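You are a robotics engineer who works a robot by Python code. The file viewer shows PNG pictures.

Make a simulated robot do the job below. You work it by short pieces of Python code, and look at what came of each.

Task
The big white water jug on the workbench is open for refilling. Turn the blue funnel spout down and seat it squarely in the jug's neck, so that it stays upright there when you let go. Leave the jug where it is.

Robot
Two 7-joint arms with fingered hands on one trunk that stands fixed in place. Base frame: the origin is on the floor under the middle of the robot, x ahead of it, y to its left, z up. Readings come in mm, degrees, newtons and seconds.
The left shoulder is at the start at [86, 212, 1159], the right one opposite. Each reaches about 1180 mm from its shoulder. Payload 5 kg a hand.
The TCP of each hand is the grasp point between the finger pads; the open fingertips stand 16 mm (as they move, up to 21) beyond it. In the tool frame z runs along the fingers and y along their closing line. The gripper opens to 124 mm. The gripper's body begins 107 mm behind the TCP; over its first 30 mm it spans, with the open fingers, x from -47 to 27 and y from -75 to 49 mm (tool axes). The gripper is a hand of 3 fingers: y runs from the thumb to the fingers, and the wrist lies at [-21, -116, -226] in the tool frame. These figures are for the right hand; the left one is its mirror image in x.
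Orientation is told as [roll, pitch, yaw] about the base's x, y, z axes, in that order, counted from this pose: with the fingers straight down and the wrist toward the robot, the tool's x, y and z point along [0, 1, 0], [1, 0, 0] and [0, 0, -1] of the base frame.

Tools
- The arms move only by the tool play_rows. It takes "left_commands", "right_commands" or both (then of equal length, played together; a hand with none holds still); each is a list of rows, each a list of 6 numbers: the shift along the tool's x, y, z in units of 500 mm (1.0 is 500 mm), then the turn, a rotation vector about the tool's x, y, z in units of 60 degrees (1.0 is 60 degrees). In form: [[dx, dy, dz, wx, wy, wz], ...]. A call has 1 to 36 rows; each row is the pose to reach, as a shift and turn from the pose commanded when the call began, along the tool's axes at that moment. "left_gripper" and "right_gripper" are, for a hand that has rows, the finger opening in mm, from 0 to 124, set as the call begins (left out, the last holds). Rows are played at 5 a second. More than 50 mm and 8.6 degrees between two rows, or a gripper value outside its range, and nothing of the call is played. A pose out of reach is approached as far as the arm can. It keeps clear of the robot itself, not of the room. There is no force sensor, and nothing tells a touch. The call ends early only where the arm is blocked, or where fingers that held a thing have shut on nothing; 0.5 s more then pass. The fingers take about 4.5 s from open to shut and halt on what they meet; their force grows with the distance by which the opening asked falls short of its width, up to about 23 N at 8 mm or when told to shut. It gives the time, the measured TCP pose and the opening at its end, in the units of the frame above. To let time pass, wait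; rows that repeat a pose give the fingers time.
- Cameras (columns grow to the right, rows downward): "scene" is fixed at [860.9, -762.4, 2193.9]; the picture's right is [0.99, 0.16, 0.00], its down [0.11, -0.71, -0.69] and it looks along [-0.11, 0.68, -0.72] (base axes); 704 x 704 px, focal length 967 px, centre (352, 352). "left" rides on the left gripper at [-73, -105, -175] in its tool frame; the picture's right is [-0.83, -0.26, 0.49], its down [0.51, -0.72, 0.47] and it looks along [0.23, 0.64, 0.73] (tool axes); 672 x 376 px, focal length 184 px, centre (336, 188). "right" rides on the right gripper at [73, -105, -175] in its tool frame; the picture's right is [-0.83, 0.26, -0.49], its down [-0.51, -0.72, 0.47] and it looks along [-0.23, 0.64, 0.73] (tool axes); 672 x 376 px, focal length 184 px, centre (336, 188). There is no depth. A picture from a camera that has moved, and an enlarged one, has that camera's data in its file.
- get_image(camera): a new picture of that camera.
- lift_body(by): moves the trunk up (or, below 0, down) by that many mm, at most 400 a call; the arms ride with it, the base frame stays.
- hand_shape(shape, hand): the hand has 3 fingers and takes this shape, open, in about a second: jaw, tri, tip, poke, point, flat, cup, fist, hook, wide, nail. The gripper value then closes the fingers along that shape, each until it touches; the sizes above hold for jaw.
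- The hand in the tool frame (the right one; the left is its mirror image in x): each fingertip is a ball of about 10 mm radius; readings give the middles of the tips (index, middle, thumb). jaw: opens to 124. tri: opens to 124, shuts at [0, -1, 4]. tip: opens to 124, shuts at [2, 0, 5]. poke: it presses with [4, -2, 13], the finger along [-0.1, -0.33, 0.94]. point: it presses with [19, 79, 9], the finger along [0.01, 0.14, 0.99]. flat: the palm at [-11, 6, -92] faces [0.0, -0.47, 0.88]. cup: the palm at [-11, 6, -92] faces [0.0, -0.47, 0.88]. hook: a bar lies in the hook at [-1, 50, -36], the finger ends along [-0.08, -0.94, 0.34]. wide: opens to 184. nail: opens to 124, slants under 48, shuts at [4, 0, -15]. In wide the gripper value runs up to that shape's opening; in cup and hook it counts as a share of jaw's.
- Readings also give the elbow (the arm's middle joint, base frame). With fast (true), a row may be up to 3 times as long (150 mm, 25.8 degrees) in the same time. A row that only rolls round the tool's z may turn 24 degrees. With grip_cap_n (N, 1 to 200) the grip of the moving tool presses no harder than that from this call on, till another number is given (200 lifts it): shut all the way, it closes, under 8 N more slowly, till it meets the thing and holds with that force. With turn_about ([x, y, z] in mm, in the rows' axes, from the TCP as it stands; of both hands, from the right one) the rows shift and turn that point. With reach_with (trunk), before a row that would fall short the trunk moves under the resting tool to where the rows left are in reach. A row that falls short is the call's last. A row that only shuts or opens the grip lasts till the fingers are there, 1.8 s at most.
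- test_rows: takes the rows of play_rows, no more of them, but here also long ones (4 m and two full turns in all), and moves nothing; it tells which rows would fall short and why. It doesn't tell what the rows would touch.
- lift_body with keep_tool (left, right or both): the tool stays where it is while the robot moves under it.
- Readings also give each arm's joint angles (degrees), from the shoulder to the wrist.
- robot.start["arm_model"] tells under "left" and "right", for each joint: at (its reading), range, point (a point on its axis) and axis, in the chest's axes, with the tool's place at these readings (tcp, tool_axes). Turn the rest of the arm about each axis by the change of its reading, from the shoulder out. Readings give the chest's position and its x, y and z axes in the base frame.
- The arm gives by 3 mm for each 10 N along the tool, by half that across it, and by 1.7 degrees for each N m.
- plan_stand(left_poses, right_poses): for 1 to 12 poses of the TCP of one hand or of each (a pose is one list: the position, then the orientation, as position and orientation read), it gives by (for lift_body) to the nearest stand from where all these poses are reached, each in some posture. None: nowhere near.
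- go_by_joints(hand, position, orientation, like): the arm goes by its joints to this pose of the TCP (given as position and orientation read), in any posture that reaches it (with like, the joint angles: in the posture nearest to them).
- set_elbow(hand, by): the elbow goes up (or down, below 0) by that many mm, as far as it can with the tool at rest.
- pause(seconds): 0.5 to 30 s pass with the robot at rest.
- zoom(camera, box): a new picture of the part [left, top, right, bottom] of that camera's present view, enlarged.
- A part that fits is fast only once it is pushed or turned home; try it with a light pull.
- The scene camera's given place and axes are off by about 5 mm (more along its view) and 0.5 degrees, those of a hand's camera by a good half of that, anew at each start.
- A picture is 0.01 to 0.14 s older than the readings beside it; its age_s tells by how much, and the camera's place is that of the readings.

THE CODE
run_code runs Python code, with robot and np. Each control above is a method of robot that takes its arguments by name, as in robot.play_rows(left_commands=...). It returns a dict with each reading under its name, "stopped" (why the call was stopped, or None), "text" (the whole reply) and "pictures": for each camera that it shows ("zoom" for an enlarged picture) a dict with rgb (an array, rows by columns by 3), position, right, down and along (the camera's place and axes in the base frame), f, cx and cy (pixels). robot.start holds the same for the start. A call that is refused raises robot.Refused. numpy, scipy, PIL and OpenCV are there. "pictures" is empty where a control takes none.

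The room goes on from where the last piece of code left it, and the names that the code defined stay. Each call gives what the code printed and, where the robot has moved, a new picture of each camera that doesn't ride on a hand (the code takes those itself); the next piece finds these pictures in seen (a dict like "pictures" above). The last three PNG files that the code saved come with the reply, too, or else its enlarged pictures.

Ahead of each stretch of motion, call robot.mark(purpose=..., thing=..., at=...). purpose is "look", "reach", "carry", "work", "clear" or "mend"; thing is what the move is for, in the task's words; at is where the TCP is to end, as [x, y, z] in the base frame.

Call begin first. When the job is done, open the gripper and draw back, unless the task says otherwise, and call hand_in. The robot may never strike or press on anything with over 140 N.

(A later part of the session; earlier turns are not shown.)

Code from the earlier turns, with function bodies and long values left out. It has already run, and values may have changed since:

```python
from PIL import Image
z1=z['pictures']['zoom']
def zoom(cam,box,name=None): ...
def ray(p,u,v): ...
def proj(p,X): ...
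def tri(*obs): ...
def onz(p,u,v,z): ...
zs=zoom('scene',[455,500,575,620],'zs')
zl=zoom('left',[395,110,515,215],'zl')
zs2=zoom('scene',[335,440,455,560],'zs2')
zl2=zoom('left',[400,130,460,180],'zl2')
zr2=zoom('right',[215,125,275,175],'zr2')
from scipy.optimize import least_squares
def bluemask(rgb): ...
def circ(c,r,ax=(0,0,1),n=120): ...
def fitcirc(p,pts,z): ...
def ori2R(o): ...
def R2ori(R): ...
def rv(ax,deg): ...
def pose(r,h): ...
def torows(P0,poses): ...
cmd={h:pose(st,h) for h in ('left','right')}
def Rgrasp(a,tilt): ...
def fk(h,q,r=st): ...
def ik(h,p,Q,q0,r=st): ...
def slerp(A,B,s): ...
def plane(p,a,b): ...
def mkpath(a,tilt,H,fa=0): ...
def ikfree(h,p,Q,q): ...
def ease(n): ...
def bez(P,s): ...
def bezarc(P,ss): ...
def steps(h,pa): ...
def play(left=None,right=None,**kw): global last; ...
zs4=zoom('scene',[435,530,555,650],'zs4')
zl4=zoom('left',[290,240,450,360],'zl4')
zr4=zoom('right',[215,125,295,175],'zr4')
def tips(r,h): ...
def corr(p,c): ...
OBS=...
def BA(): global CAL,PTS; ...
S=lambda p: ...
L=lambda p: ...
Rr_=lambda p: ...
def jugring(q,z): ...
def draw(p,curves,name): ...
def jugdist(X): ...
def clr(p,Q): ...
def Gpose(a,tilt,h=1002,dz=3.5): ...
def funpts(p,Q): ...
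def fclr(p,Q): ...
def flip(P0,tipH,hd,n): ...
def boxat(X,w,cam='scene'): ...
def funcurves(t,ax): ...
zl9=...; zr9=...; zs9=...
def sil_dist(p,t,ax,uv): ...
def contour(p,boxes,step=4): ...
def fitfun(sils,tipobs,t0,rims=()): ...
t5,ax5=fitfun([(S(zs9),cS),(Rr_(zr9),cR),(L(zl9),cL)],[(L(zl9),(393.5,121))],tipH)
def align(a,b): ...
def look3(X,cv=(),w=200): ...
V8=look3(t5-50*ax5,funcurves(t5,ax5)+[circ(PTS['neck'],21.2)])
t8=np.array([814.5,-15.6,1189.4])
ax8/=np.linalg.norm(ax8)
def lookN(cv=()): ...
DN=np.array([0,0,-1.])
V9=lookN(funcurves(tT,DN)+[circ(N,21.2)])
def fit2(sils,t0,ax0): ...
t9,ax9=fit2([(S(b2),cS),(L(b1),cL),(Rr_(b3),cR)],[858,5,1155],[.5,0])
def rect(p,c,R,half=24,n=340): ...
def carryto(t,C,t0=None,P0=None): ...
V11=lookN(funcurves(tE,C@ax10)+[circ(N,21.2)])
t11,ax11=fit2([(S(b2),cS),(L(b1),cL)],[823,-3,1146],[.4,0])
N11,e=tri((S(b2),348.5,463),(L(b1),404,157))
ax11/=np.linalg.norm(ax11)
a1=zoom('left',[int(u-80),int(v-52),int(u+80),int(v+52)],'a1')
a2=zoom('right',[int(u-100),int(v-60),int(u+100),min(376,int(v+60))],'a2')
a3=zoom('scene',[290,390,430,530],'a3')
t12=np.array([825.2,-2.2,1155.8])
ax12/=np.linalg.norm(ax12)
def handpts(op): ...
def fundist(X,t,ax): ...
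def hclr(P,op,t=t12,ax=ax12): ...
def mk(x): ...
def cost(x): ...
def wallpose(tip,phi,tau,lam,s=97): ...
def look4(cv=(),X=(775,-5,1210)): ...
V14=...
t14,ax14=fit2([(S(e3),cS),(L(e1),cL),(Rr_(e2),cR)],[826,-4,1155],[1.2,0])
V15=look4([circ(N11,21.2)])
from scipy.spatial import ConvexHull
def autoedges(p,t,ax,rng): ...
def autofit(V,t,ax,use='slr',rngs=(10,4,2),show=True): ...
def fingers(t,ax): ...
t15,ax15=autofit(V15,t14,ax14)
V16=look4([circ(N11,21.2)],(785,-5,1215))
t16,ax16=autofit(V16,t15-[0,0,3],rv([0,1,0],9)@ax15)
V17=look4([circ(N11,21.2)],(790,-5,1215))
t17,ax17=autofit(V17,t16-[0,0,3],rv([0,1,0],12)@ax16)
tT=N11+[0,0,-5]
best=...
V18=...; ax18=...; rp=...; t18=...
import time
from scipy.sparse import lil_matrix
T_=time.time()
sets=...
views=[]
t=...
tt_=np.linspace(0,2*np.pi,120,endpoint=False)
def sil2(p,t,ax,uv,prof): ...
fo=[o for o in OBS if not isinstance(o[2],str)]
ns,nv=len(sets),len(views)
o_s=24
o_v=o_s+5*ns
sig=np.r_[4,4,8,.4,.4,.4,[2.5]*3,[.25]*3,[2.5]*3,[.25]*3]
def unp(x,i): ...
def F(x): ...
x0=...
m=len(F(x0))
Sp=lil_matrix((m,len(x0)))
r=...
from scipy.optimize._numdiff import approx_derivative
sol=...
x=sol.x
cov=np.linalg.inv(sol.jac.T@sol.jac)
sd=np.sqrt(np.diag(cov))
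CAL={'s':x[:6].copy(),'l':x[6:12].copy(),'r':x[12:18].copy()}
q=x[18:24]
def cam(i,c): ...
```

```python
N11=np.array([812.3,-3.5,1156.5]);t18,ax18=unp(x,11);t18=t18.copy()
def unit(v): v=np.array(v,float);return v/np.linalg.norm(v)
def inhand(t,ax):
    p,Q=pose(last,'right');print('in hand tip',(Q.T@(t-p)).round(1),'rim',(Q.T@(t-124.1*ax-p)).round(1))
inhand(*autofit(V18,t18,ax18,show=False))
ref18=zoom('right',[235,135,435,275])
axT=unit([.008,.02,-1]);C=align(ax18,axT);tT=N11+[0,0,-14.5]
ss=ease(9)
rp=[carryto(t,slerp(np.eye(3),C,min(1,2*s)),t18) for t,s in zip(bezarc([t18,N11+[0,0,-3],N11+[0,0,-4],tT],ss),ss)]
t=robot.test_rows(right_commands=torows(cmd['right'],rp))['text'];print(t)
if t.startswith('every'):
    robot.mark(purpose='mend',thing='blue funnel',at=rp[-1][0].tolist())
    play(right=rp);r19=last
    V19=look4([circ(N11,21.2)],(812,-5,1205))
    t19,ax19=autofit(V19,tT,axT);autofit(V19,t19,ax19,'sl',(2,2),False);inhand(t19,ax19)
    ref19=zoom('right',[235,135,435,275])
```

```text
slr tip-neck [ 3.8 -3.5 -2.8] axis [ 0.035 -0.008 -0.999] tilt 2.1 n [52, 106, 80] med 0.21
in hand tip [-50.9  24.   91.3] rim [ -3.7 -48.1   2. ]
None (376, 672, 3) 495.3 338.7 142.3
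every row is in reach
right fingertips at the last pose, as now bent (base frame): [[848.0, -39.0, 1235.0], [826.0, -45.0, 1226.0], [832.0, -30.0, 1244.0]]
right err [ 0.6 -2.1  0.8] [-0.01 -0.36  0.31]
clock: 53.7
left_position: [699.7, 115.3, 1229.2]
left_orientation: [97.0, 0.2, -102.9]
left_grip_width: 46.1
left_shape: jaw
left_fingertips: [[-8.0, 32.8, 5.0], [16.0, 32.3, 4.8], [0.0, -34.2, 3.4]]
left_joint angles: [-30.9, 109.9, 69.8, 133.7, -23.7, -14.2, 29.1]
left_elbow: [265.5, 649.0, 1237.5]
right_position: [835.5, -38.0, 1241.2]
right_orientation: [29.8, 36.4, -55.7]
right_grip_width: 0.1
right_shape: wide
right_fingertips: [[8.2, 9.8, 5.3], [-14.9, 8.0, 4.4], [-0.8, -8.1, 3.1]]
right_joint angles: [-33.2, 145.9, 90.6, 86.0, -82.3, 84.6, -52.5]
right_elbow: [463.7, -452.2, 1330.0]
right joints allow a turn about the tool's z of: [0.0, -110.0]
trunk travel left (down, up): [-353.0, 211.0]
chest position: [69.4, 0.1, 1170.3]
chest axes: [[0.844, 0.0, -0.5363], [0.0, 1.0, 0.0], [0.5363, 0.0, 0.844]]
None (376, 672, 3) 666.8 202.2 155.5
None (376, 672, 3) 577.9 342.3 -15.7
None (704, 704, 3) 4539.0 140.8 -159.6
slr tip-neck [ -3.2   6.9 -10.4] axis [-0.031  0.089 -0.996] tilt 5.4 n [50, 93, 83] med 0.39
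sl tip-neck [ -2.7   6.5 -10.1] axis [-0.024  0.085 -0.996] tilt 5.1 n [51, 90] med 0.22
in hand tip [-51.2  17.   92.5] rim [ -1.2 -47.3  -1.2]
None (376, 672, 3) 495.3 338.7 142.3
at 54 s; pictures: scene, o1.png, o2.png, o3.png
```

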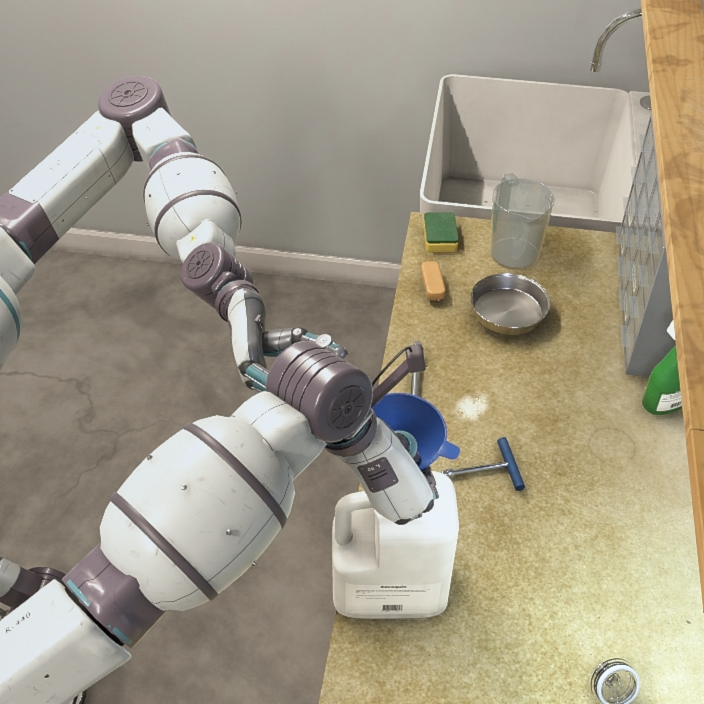

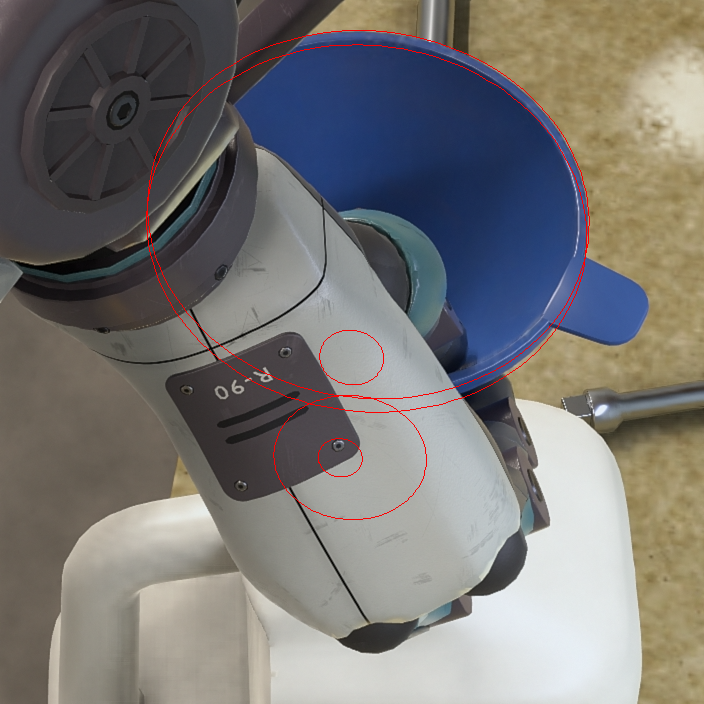

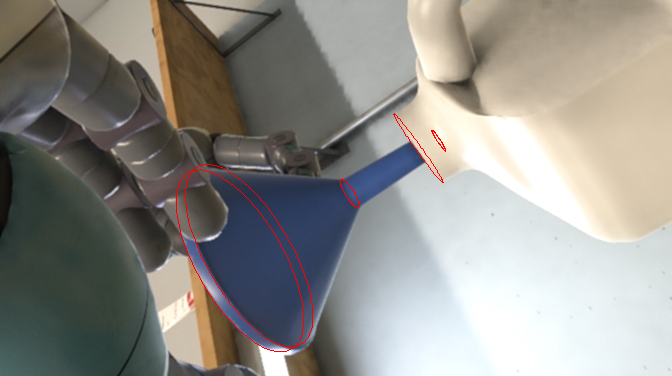

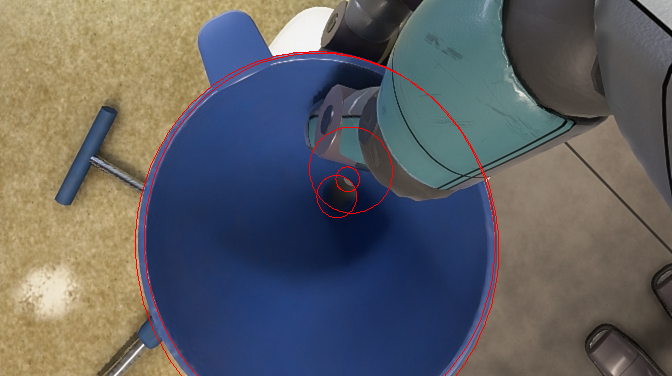

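```python
tT=N11+[0,-1,-7]
def plan_to(t0,ax0,tT,axT,yaw,n=7):
    C=align(DN,unit(axT))@rv([0,0,1],yaw)@align(ax0,DN);out=[]
    for s in ease(n):
        t=t0*(1-s)+tT*s
        if tT[2]>t0[2]: t[2]=t0[2]+(tT[2]-t0[2])*min(1,2.5*s)
        out.append(carryto(t,slerp(np.eye(3),C,s),t0))
    return out
for off in (0,2,4,6):
  for yaw in (8,0,-8,-16):
    rp=plan_to(t19,ax19,N11+[-.62*off,-.78*off,-7],DN,yaw)
    q=np.array(last['right_joint angles'])
    for P in rp: q,e=ik('right',*P,q,last)
    print(off,yaw,round(e,1),q.round(1),robot.test_rows(right_commands=torows(cmd['right'],rp))['text'].split('\n')[0][:140])
```

```text
0 8 6.3 [-32.4 147.   90.   84.7 -83.2  85.  -61.7] right hand would fall short: row 5, 6, 7 (row 5: joint 2 at its end (1 is at the shoulder); short by 4.0 mm and 3.0 degrees; another posture
0 0 5.6 [-31.9 147.   90.   86.8 -85.4  87.1 -52.2] right hand would fall short: row 6, 7 (row 6: joint 2 at its end (1 is at the shoulder); short by 3.0 mm and 2.0 degrees; another posture of
0 -8 7.2 [-31.5 147.   90.   88.9 -87.2  89.4 -42.7] right hand would fall short: row 6, 7 (row 6: joint 2 at its end (1 is at the shoulder); short by 3.0 mm and 3.0 degrees; another posture of
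0 -16 11.0 [-31.1 147.   90.   91.  -88.6  91.8 -33.4] right hand would fall short: row 5, 6, 7 (row 5: joint 2 at its end (1 is at the shoulder); short by 4.0 mm and 5.0 degrees; another posture
2 8 4.9 [-32.4 147.   90.   84.7 -83.1  85.2 -61.8] right hand would fall short: row 5, 6, 7 (row 5: joint 2 at its end (1 is at the shoulder); short by 3.0 mm and 3.0 degrees; another posture
2 0 4.1 [-31.9 147.   90.   86.8 -85.3  87.3 -52.2] right hand would fall short: row 6, 7 (row 6: joint 2 at its end (1 is at the shoulder); short by 3.0 mm and 2.0 degrees; another posture of
2 -8 5.7 [-31.4 147.   90.   88.9 -87.1  89.6 -42.7] right hand would fall short: row 7 (row 7: joint 2 at its end (1 is at the shoulder); short by 3.0 mm and 3.0 degrees; another posture of th
2 -16 9.5 [-31.  147.   90.   91.  -88.5  92.  -33.4] right hand would fall short: row 5, 6, 7 (row 5: joint 2 at its end (1 is at the shoulder); short by 3.0 mm and 4.0 degrees; another posture
4 8 3.4 [-32.3 147.   90.   84.6 -83.   85.4 -61.9] right hand would fall short: row 6, 7 (row 6: joint 2 at its end (1 is at the shoulder); short by 3.0 mm and 3.0 degrees; another posture of
4 0 2.6 [-31.8 147.   90.   86.8 -85.3  87.6 -52.3] every row is in reach
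4 -8 4.2 [-31.4 147.   90.   88.9 -87.1  89.8 -42.7] every row is in reach
4 -16 8.1 [-31.  147.   90.   91.  -88.5  92.2 -33.4] right hand would fall short: row 5, 6, 7 (row 5: joint 2 at its end (1 is at the shoulder); short by 3.0 mm and 4.0 degrees; another posture
6 8 1.9 [-32.3 147.   90.   84.6 -83.   85.6 -61.9] every row is in reach
6 0 1.2 [-31.8 147.   90.   86.7 -85.2  87.8 -52.3] every row is in reach
6 -8 2.8 [-31.3 147.   90.   88.9 -87.   90.1 -42.8] every row is in reach
6 -16 6.6 [-30.9 147.   90.   91.  -88.4  92.4 -33.4] right hand would fall short: row 5, 6, 7 (row 5: joint 2 at its end (1 is at the shoulder); short by 3.0 mm and 3.0 degrees; another posture
at 54 s; pictures: scene
```

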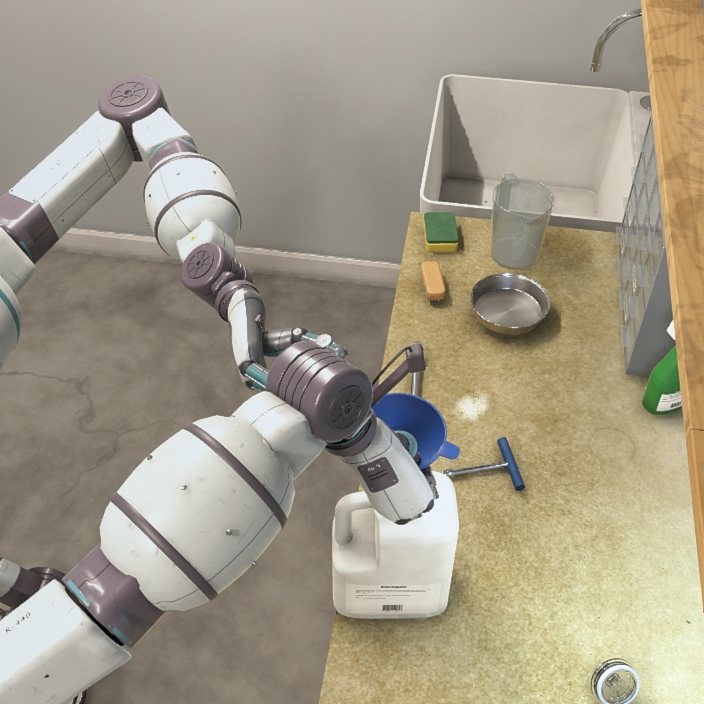

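```python
tT=N11+[-2,-1.5,-7];axT=unit([.003,.02,-1])
rp=plan_to(t19,ax19,tT,axT,0)
t=robot.test_rows(right_commands=torows(cmd['right'],rp))['text'];print(t)
if t.startswith('every'):
    robot.mark(purpose='mend',thing='blue funnel',at=rp[-1][0].tolist())
    play(right=rp);r20=last
    V20=look4([circ(N11,21.2)],(812,-5,1215))
    t20,ax20=autofit(V20,tT,axT);autofit(V20,t20,ax20,'sl',(2,2),False);inhand(t20,ax20)
```

```text
every row is in reach
right fingertips at the last pose, as now bent (base frame): [[846.0, -41.0, 1242.0], [825.0, -47.0, 1234.0], [830.0, -32.0, 1250.0]]
right err [-0.1 -1.7  0.2] [ 0.2  -0.16  0.3 ]
clock: 55.5
left_position: [700.0, 115.6, 1229.1]
left_orientation: [97.0, 0.2, -102.9]
left_grip_width: 46.1
left_shape: jaw
left_fingertips: [[-8.0, 32.8, 5.0], [16.0, 32.3, 4.8], [0.0, -34.2, 3.4]]
left_joint angles: [-30.7, 109.9, 69.7, 133.7, -23.6, -14.2, 29.0]
left_elbow: [265.5, 649.0, 1237.5]
right_position: [832.8, -39.4, 1247.3]
right_orientation: [29.0, 32.3, -56.2]
right_grip_width: 0.1
right_shape: wide
right_fingertips: [[8.2, 9.8, 5.3], [-14.9, 8.0, 4.4], [-0.8, -8.1, 3.1]]
right_joint angles: [-31.8, 146.7, 89.9, 86.6, -84.8, 86.5, -52.6]
right_elbow: [463.1, -445.6, 1339.3]
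right joints allow a turn about the tool's z of: [0.0, -110.0]
trunk travel left (down, up): [-353.0, 211.0]
chest position: [70.3, -0.2, 1170.0]
chest axes: [[0.8435, -0.0001, -0.5371], [0.0, 1.0, -0.0001], [0.5371, 0.0001, 0.8435]]
None (376, 672, 3) 666.8 216.7 144.6
None (376, 672, 3) 577.9 348.5 -21.9
None (704, 704, 3) 4539.0 136.1 -136.1
slr tip-neck [ -0.3  -5.  -10.4] axis [ 0.012 -0.034 -0.999] tilt 2.1 n [52, 91, 78] med 0.23
sl tip-neck [ 0.5 -5.2 -9.8] axis [ 0.023 -0.028 -0.999] tilt 2.1 n [52, 92] med 0.17
in hand tip [-51.2  22.6  92.2] rim [ -0.6 -47.4   3. ]
at 56 s; pictures: scene, o1.png, o2.png, o3.png
```

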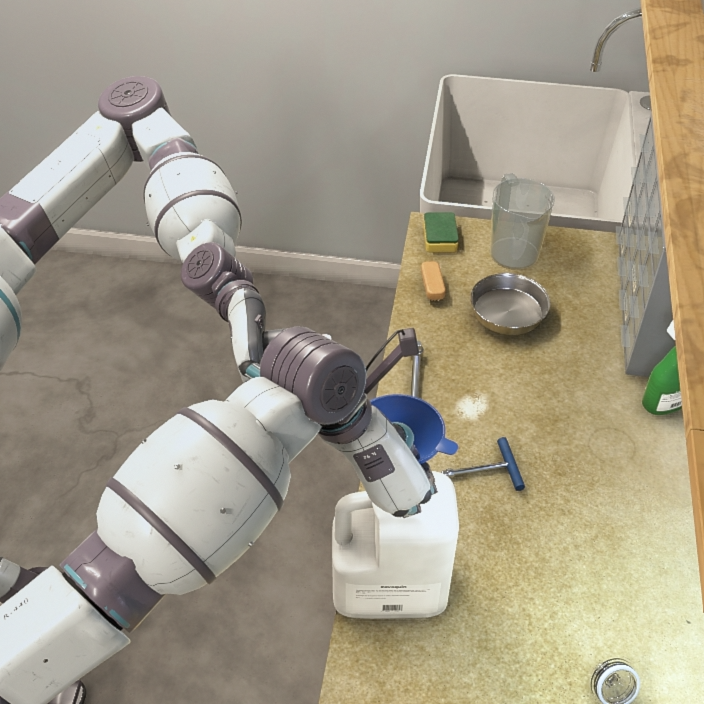

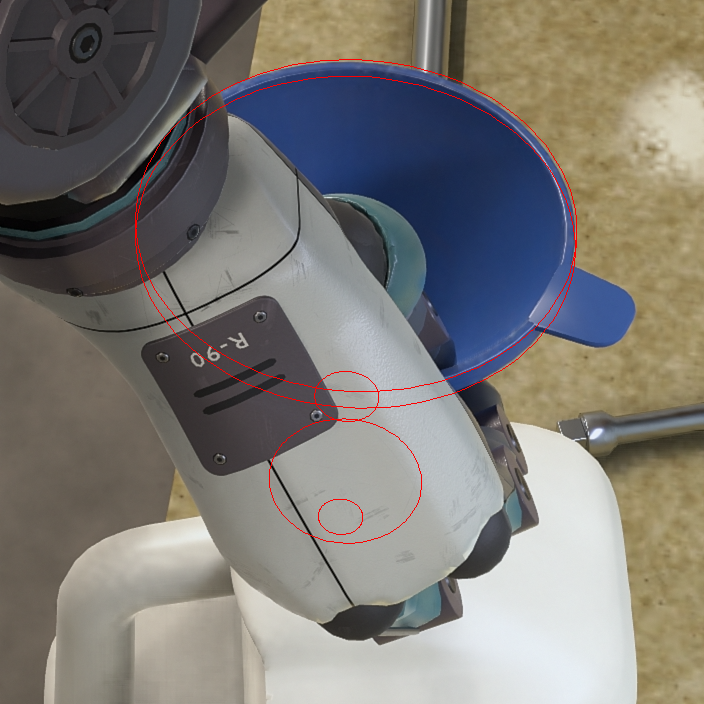

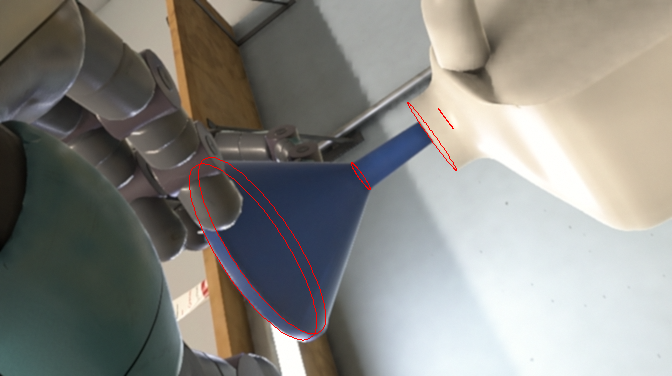

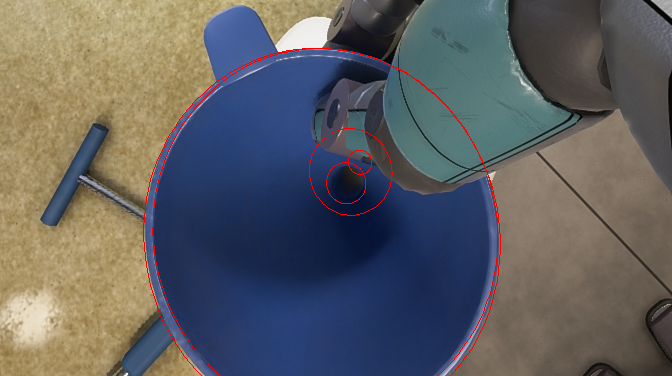

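```python
t20=N11+[0,-5.1,-10.2];ax20=unit([.016,-.032,-1])
tT=N11+[-1.5,-1.5,-10.3]
rp=plan_to(t20,ax20,tT,DN,0,4)
t=robot.test_rows(right_commands=torows(cmd['right'],rp))['text'];print(t)
if t.startswith('every'):
    robot.mark(purpose='carry',thing='blue funnel',at=rp[-1][0].tolist())
    play(right=rp);r21=last
    V21=look4([circ(N11,21.2)],(812,-5,1215))
    t21,ax21=autofit(V21,tT,DN);autofit(V21,t21,ax21,'sl',(2,2),False);autofit(V21,t21,ax21,'lr',(2,2),False);inhand(t21,ax21)
```

```text
every row is in reach
right fingertips at the last pose, as now bent (base frame): [[846.0, -40.0, 1240.0], [825.0, -46.0, 1232.0], [830.0, -32.0, 1249.0]]
right err [-0.7 -2.1  1.1] [ 0.13 -0.3   0.17]
clock: 56.7
left_position: [699.8, 115.2, 1229.2]
left_orientation: [97.0, 0.2, -102.9]
left_grip_width: 46.1
left_shape: jaw
left_fingertips: [[-8.0, 32.8, 5.0], [16.0, 32.3, 4.8], [0.0, -34.2, 3.4]]
left_joint angles: [-30.7, 109.9, 69.7, 133.7, -23.6, -14.2, 29.1]
left_elbow: [265.5, 649.0, 1237.5]
right_position: [832.3, -39.4, 1246.8]
right_orientation: [29.4, 34.2, -56.1]
right_grip_width: 0.1
right_shape: wide
right_fingertips: [[8.2, 9.8, 5.3], [-14.9, 8.0, 4.4], [-0.8, -8.1, 3.1]]
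right_joint angles: [-32.3, 146.3, 90.3, 86.4, -83.6, 85.8, -52.5]
right_elbow: [460.8, -447.3, 1337.9]
right joints allow a turn about the tool's z of: [0.0, -110.0]
trunk travel left (down, up): [-353.0, 211.0]
chest position: [70.0, -0.5, 1170.0]
chest axes: [[0.8437, 0.0001, -0.5369], [0.0, 1.0, 0.0002], [0.5369, -0.0002, 0.8437]]
None (376, 672, 3) 666.8 216.7 144.6
None (376, 672, 3) 577.9 348.5 -18.8
None (704, 704, 3) 4539.0 136.1 -136.1
slr tip-neck [-1.4 -2.8 -9. ] axis [ 0.001 -0.012 -1.   ] tilt 0.7 n [53, 92, 83] med 0.33
sl tip-neck [-0.5 -3.  -8.6] axis [ 0.014 -0.001 -1.   ] tilt 0.8 n [53, 98] med 0.22
lr tip-neck [-0.6 -3.7 -8.4] axis [ 0.009 -0.021 -1.   ] tilt 1.3 n [94, 81] med 0.14
in hand tip [-50.6  23.3  91.2] rim [ -0.  -47.6   2.7]
at 57 s; pictures: scene, o1.png, o2.png, o3.png
```

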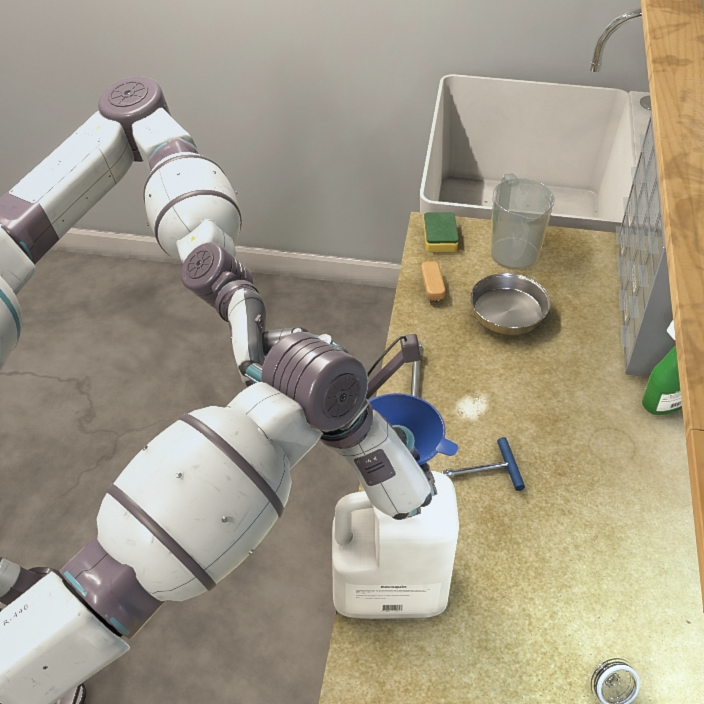

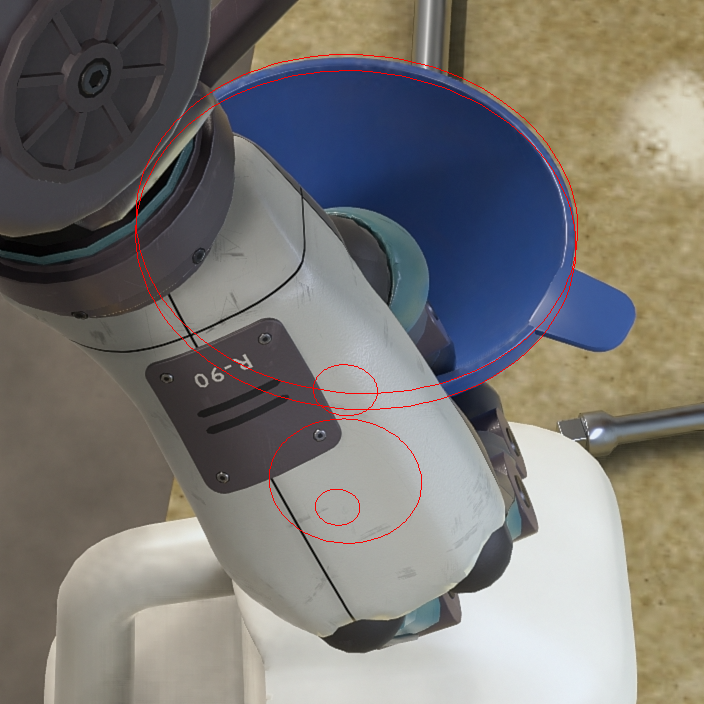

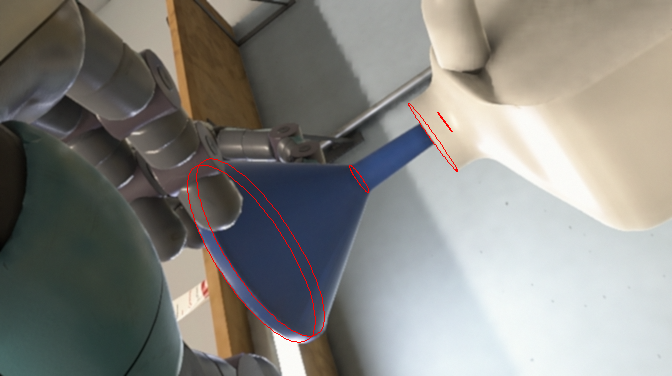

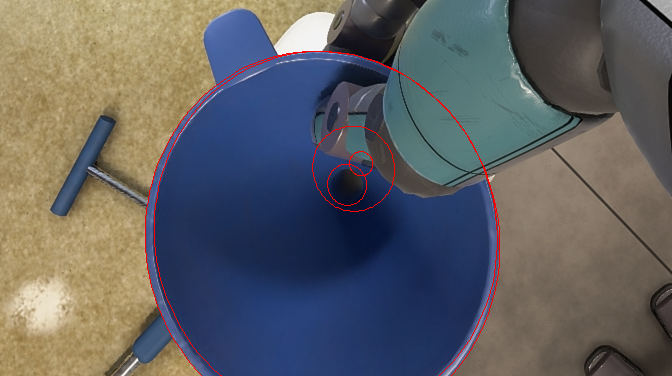

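```python
pc,Qc=cmd['right']
play(right=[(pc+[0,0,-1.0],Qc)])
robot.mark(purpose='clear',thing='blue funnel',at=(pc-Qc[:,2]*120).tolist())
play(right=[cmd['right']]*8,right_gripper=14);r22=last
V22=look4([circ(N11,21.2)],(812,-5,1215))
t22,ax22=autofit(V22,t21,DN);autofit(V22,t22,ax22,'sl',(2,2),False);autofit(V22,t22,ax22,'lr',(2,2),False);fingers(t22,ax22)
print(fundist(tips(last,'right'),t22,ax22)-10)
```

```text
right err [ 0.1 -2.1  2. ] [ 0.13 -0.3   0.17]
clock: 57.0
left_position: [699.8, 115.5, 1229.2]
left_orientation: [97.0, 0.2, -102.9]
left_grip_width: 46.1
left_shape: jaw
left_fingertips: [[-8.0, 32.8, 5.0], [16.0, 32.3, 4.8], [0.0, -34.2, 3.4]]
left_joint angles: [-30.7, 109.9, 69.7, 133.7, -23.6, -14.2, 29.1]
left_elbow: [265.5, 649.0, 1237.5]
right_position: [833.1, -39.4, 1246.7]
right_orientation: [29.4, 34.2, -56.1]
right_grip_width: 0.1
right_shape: wide
right_fingertips: [[8.2, 9.8, 5.3], [-14.9, 8.0, 4.4], [-0.8, -8.1, 3.1]]
right_joint angles: [-32.3, 146.2, 90.3, 86.5, -83.7, 85.8, -52.5]
right_elbow: [465.2, -451.4, 1334.9]
right joints allow a turn about the tool's z of: [0.0, -110.0]
trunk travel left (down, up): [-353.0, 211.0]
chest position: [70.0, -0.2, 1170.0]
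chest axes: [[0.8436, 0.0, -0.5369], [0.0, 1.0, -0.0001], [0.5369, 0.0001, 0.8436]]
right err [ 0.1 -2.3  2.2] [ 0.13 -0.3   0.17]
clock: 59.8
left_position: [699.8, 115.4, 1229.2]
left_orientation: [97.0, 0.2, -102.9]
left_grip_width: 46.1
left_shape: jaw
left_fingertips: [[-8.0, 32.8, 5.0], [16.0, 32.3, 4.8], [0.0, -34.2, 3.4]]
left_joint angles: [-30.7, 109.9, 69.7, 133.7, -23.6, -14.2, 29.1]
left_elbow: [265.5, 649.0, 1237.5]
right_position: [833.1, -39.6, 1246.9]
right_orientation: [29.4, 34.2, -56.1]
right_grip_width: 14.1
right_shape: wide
right_fingertips: [[7.9, 17.5, 5.6], [-14.8, 16.3, 4.6], [0.3, -16.9, 3.8]]
right_joint angles: [-32.3, 146.2, 90.3, 86.5, -83.7, 85.8, -52.5]
right_elbow: [465.2, -451.4, 1334.9]
right joints allow a turn about the tool's z of: [0.0, -110.0]
trunk travel left (down, up): [-353.0, 211.0]
chest position: [70.0, -0.3, 1170.0]
chest axes: [[0.8437, 0.0, -0.5369], [0.0, 1.0, 0.0], [0.5369, 0.0, 0.8437]]
None (376, 672, 3) 666.8 216.7 144.6
None (376, 672, 3) 577.9 348.5 -18.8
None (704, 704, 3) 4539.0 136.1 -136.1
slr tip-neck [ -1.1  -3.5 -10.9] axis [ 0.008  0.005 -1.   ] tilt 0.5 n [54, 91, 84] med 0.22
sl tip-neck [ -0.2  -3.8 -10.3] axis [ 0.02   0.012 -1.   ] tilt 1.3 n [53, 94] med 0.23
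lr tip-neck [ -1.3  -3.4 -10.8] axis [ 0.006  0.006 -1.   ] tilt 0.5 n [92, 85] med 0.19
[ 848.9  -45.8 1236.2] s 90.6 radial 54.2
[ 828.3  -51.5 1228.4] s 82.9 radial 47.4
[ 826.1  -25.3 1253.8] s 108.2 radial 23.7
[ 4.58716827  3.85724684 10.32460446]
at 60 s; pictures: scene, o1.png, o2.png, o3.png
```

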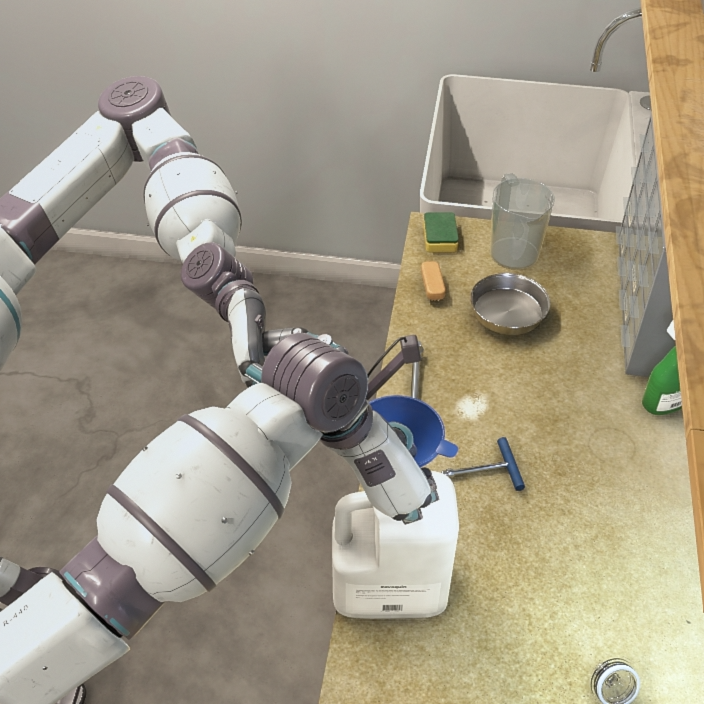

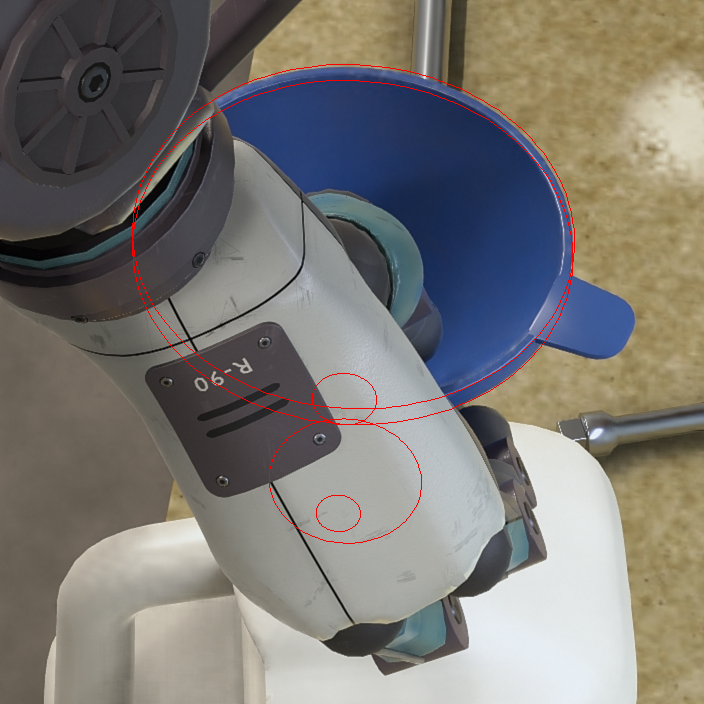

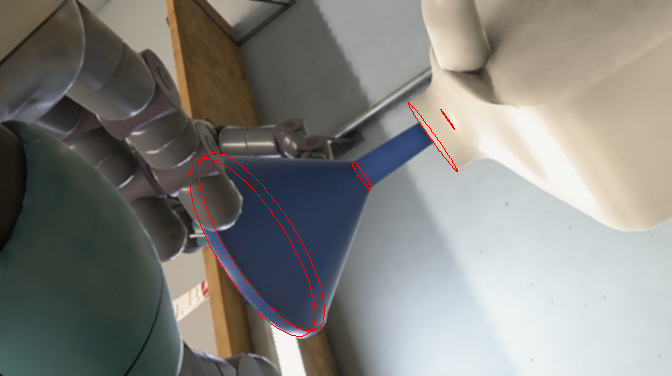

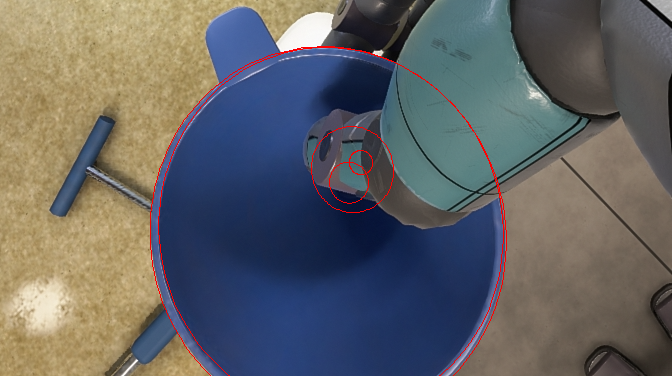

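```python
play(right=[cmd['right']],right_gripper=46);r23=last
V23=look4([circ(N11,21.2)],(812,-5,1215))
t23,ax23=autofit(V23,t22,ax22);autofit(V23,t23,ax23,'sl',(2,2),False);fingers(t23,ax23)
print(fundist(tips(last,'right'),t23,ax23)-10)
a_,b_=bluemask(V22[0]['rgb'])[40:380,480:660],bluemask(V23[0]['rgb'])[40:380,480:660];print('rim pixels changed',(a_!=b_).sum(),'of',a_.sum())
```

```text
right err [ 0.1 -2.3  2.2] [ 0.13 -0.3   0.17]
clock: 60.9
left_position: [699.8, 115.4, 1229.2]
left_orientation: [97.0, 0.2, -102.9]
left_grip_width: 46.1
left_shape: jaw
left_fingertips: [[-8.0, 32.8, 5.0], [16.0, 32.3, 4.8], [0.0, -34.2, 3.4]]
left_joint angles: [-30.7, 109.9, 69.7, 133.7, -23.6, -14.2, 29.1]
left_elbow: [265.5, 649.0, 1237.5]
right_position: [833.1, -39.6, 1246.9]
right_orientation: [29.4, 34.2, -56.1]
right_grip_width: 45.5
right_shape: wide
right_fingertips: [[7.9, 32.6, 4.6], [-16.2, 33.5, 4.8], [-0.1, -33.9, 3.4]]
right_joint angles: [-32.3, 146.2, 90.3, 86.5, -83.7, 85.8, -52.5]
right_elbow: [465.2, -451.4, 1334.9]
right joints allow a turn about the tool's z of: [0.0, -110.0]
trunk travel left (down, up): [-353.0, 211.0]
chest position: [70.0, -0.3, 1170.0]
chest axes: [[0.8437, 0.0, -0.5369], [0.0, 1.0, 0.0], [0.5369, 0.0, 0.8437]]
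None (376, 672, 3) 666.8 216.7 144.6
None (376, 672, 3) 577.9 348.5 -18.8
None (704, 704, 3) 4539.0 136.1 -136.1
slr tip-neck [ -1.2  -3.4 -11. ] axis [ 0.008  0.006 -1.   ] tilt 0.6 n [55, 91, 79] med 0.21
sl tip-neck [ -0.2  -3.9 -10.4] axis [ 0.019  0.011 -1.   ] tilt 1.3 n [54, 96] med 0.22
[ 855.7  -56.8 1228.5] s 82.9 radial 67.0
[ 835.   -63.5 1218. ] s 72.7 radial 61.2
[ 817.8  -14.  1263.5] s 117.9 radial 10.0
[19.38763089 21.05704062 27.16239594]
rim pixels changed 11 of 23982
at 61 s; pictures: scene, o1.png, o2.png, o3.png
```

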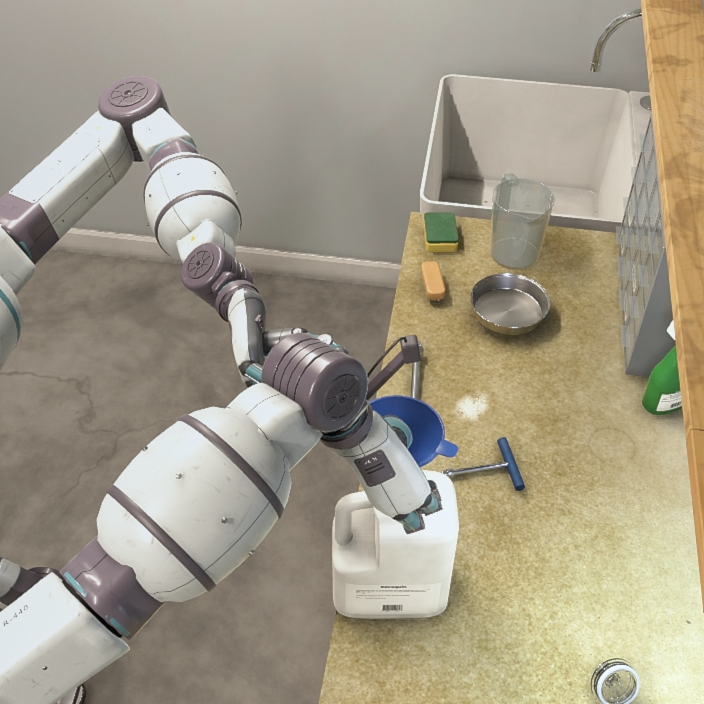

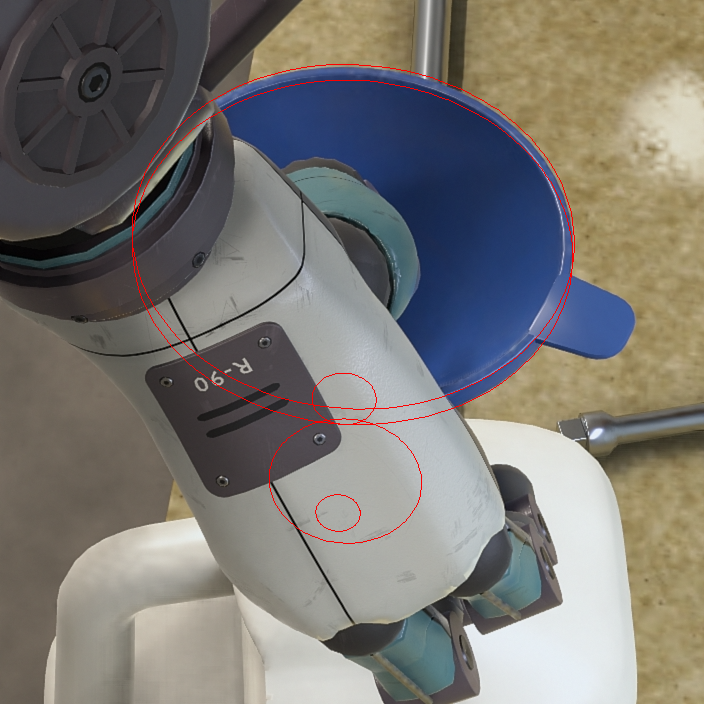

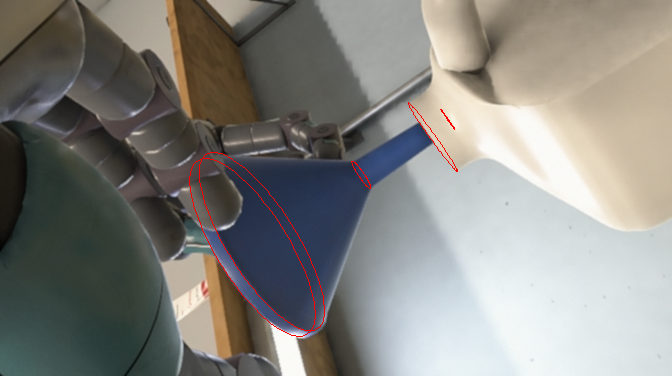

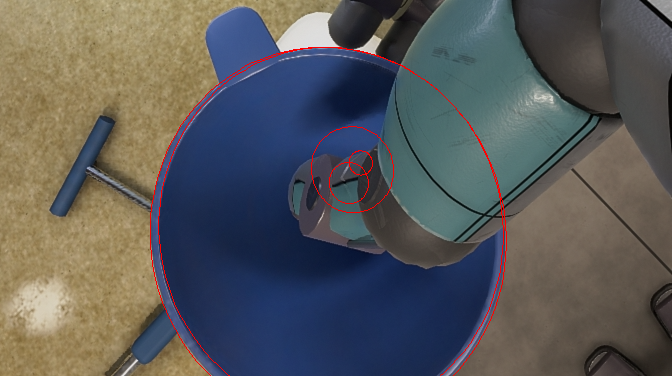

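```python
pc,Qc=cmd['right'];E=pc+[-50,-150,120];ss=ease(16)
rp=[(p,Qc) for p in bezarc([pc,pc-Qc[:,2]*100,E],ss)]
pL,QL=cmd['left'];lp=[(pL+np.array([-20,80,30])*s,QL) for s in ss]
tabc=t23+[0,0,123]+68*(rv([0,0,1],-20)@[1,0,0])
def c2(P,op):
    H_,R_=handpts(op);X=P[0]+H_@P[1].T
    return min((fundist(X,t23,ax23)-R_).min(),(np.linalg.norm(X-tabc,axis=1)-14-R_).min())
cl=[round(float(min(c2(P,46),c2(P,min(124,46+6*(i+2))))),1) for i,P in enumerate(rp)];print(cl)
t=robot.test_rows(right_commands=torows(cmd['right'],rp),left_commands=torows(cmd['left'],lp))['text'];print(t)
if t.startswith('every') and min(cl)>14:
    robot.mark(purpose='clear',thing='blue funnel',at=E.tolist())
    play(right=rp,left=lp,right_gripper=124,left_gripper=124);r24=last
    V24=look4([],(812,-5,1195))
    t24,ax24=autofit(V24,t23,ax23,show=False)
    zf=zoom('scene',[320,440,580,700])
    Image.fromarray(np.hstack([z1['rgb'][:520,:420],zf['rgb'][:520,:420]])).save('o3.png')
```

```text
[19.5, 18.9, 18.1, 17.8, 21.4, 26.2, 37.3, 51.8, 67.7, 83.9, 99.3, 113.2, 125.1, 134.3, 140.2, 142.3]
every row is in reach
left fingertips at the last pose, as now bent (base frame): [[678.0, 161.0, 1252.0], [675.0, 161.0, 1276.0], [690.0, 227.0, 1260.0]]
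right fingertips at the last pose, as now bent (base frame): [[807.0, -207.0, 1346.0], [786.0, -213.0, 1336.0], [768.0, -164.0, 1382.0]]
left err [-1.4 -1.3 -0.7] [ 0.19 -0.04  0.1 ]
right err [ 0.3 -2.3  0.5] [ 0.13 -0.3   0.17]
clock: 64.4
left_position: [678.6, 193.7, 1259.3]
left_orientation: [97.0, 0.2, -102.9]
left_grip_width: 118.9
left_shape: jaw
left_fingertips: [[-9.3, 72.2, 3.8], [15.4, 72.0, 5.0], [-0.2, -72.2, 1.8]]
left_joint angles: [-21.9, 99.2, 66.0, 132.9, -20.7, -1.6, 28.0]
left_elbow: [181.9, 679.3, 1211.5]
right_position: [783.3, -189.6, 1365.2]
right_orientation: [29.4, 34.2, -56.1]
right_grip_width: 123.9
right_shape: wide
right_fingertips: [[7.8, 68.9, 4.9], [-15.8, 71.8, 5.5], [0.0, -73.0, 1.7]]
right_joint angles: [-24.3, 135.6, 93.4, 83.9, -78.0, 96.5, -63.9]
right_elbow: [392.6, -523.7, 1364.5]
left joints allow a turn about the tool's z of: [0.0, 0.0]
right joints allow a turn about the tool's z of: [40.0, -100.0]
trunk travel left (down, up): [-353.0, 211.0]
chest position: [69.1, 0.3, 1172.2]
chest axes: [[0.8442, 0.0, -0.536], [0.0, 1.0, 0.0], [0.536, 0.0, 0.8442]]
None (376, 672, 3) 666.8 169.7 253.1
None (376, 672, 3) 577.9 533.4 -68.9
None (704, 704, 3) 4539.0 140.8 -183.0
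slr tip-neck [ -2.2  -3.  -12.2] axis [ 0.003 -0.003 -1.   ] tilt 0.2 n [125, 102, 123] med 0.3
None (704, 704, 3) 2618.6 86.6 -238.3
at 64 s; pictures: scene, o1.png, o2.png, o3.png
```

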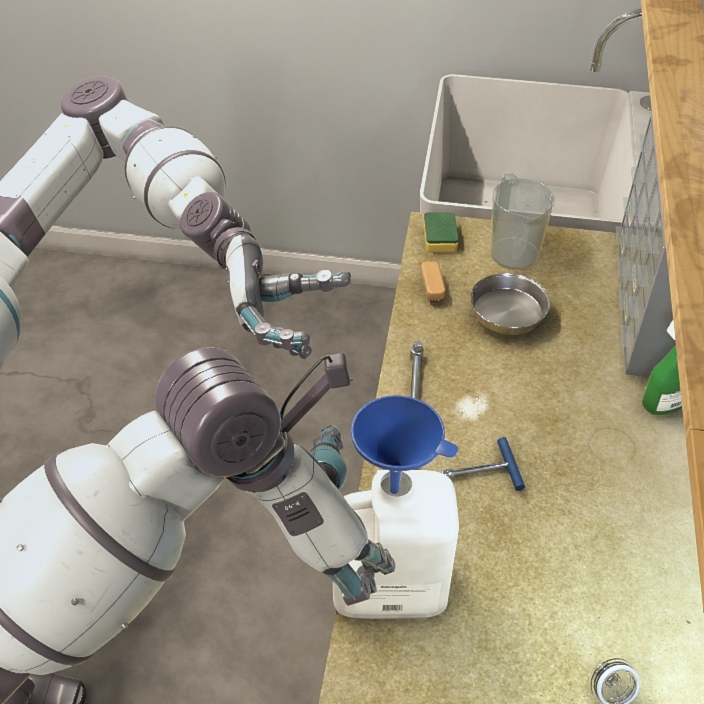

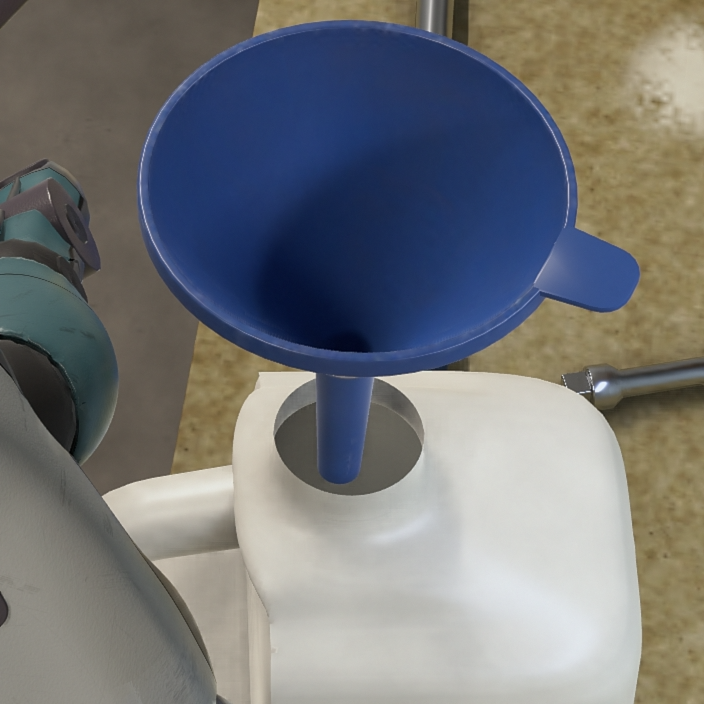

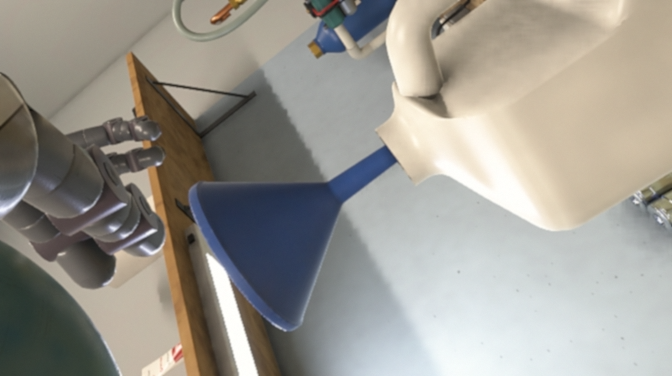

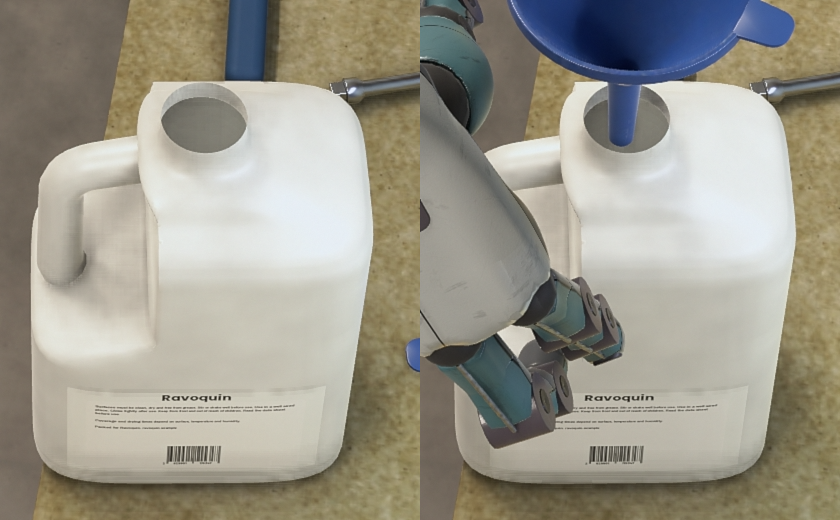

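```python
bx=boxat(np.array([812,-5,1195]),150);w0=zoom('scene',bx)
last=robot.pause(seconds=5)
w1=zoom('scene',bx,'final')
m0,m1=bluemask(w0['rgb'])[:,130:],bluemask(w1['rgb'])[:,130:]
print('centroid shift px',np.argwhere(m1).mean(0)-np.argwhere(m0).mean(0),'changed',(m0!=m1).sum(),'of',m0.sum())
```

```text
None (704, 704, 3) 4539.0 140.8 -183.0
final (704, 704, 3) 4539.0 140.8 -183.0
centroid shift px [0.00960266 0.02328824] changed 138 of 135141
at 69 s; pictures: scene, final.png
```

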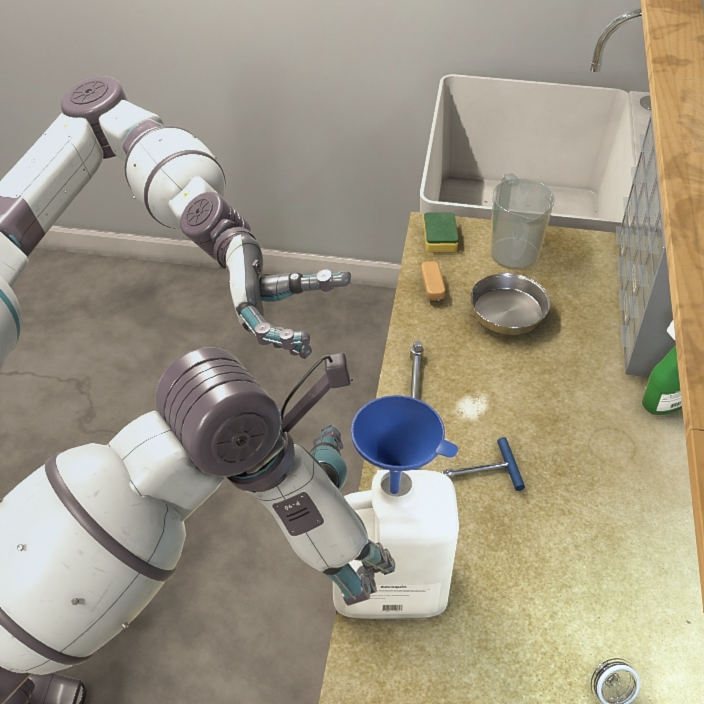

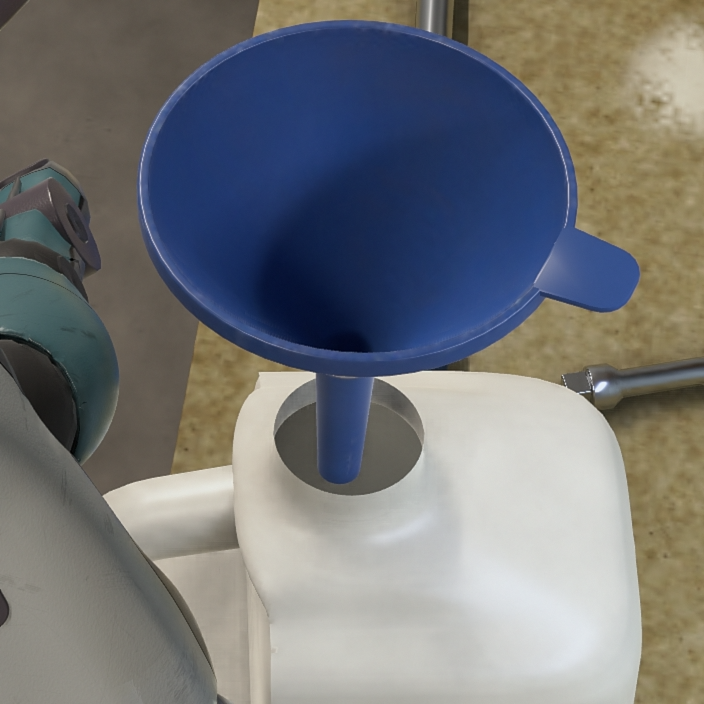

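Request:
hand_in()

```text
Handed in.
```

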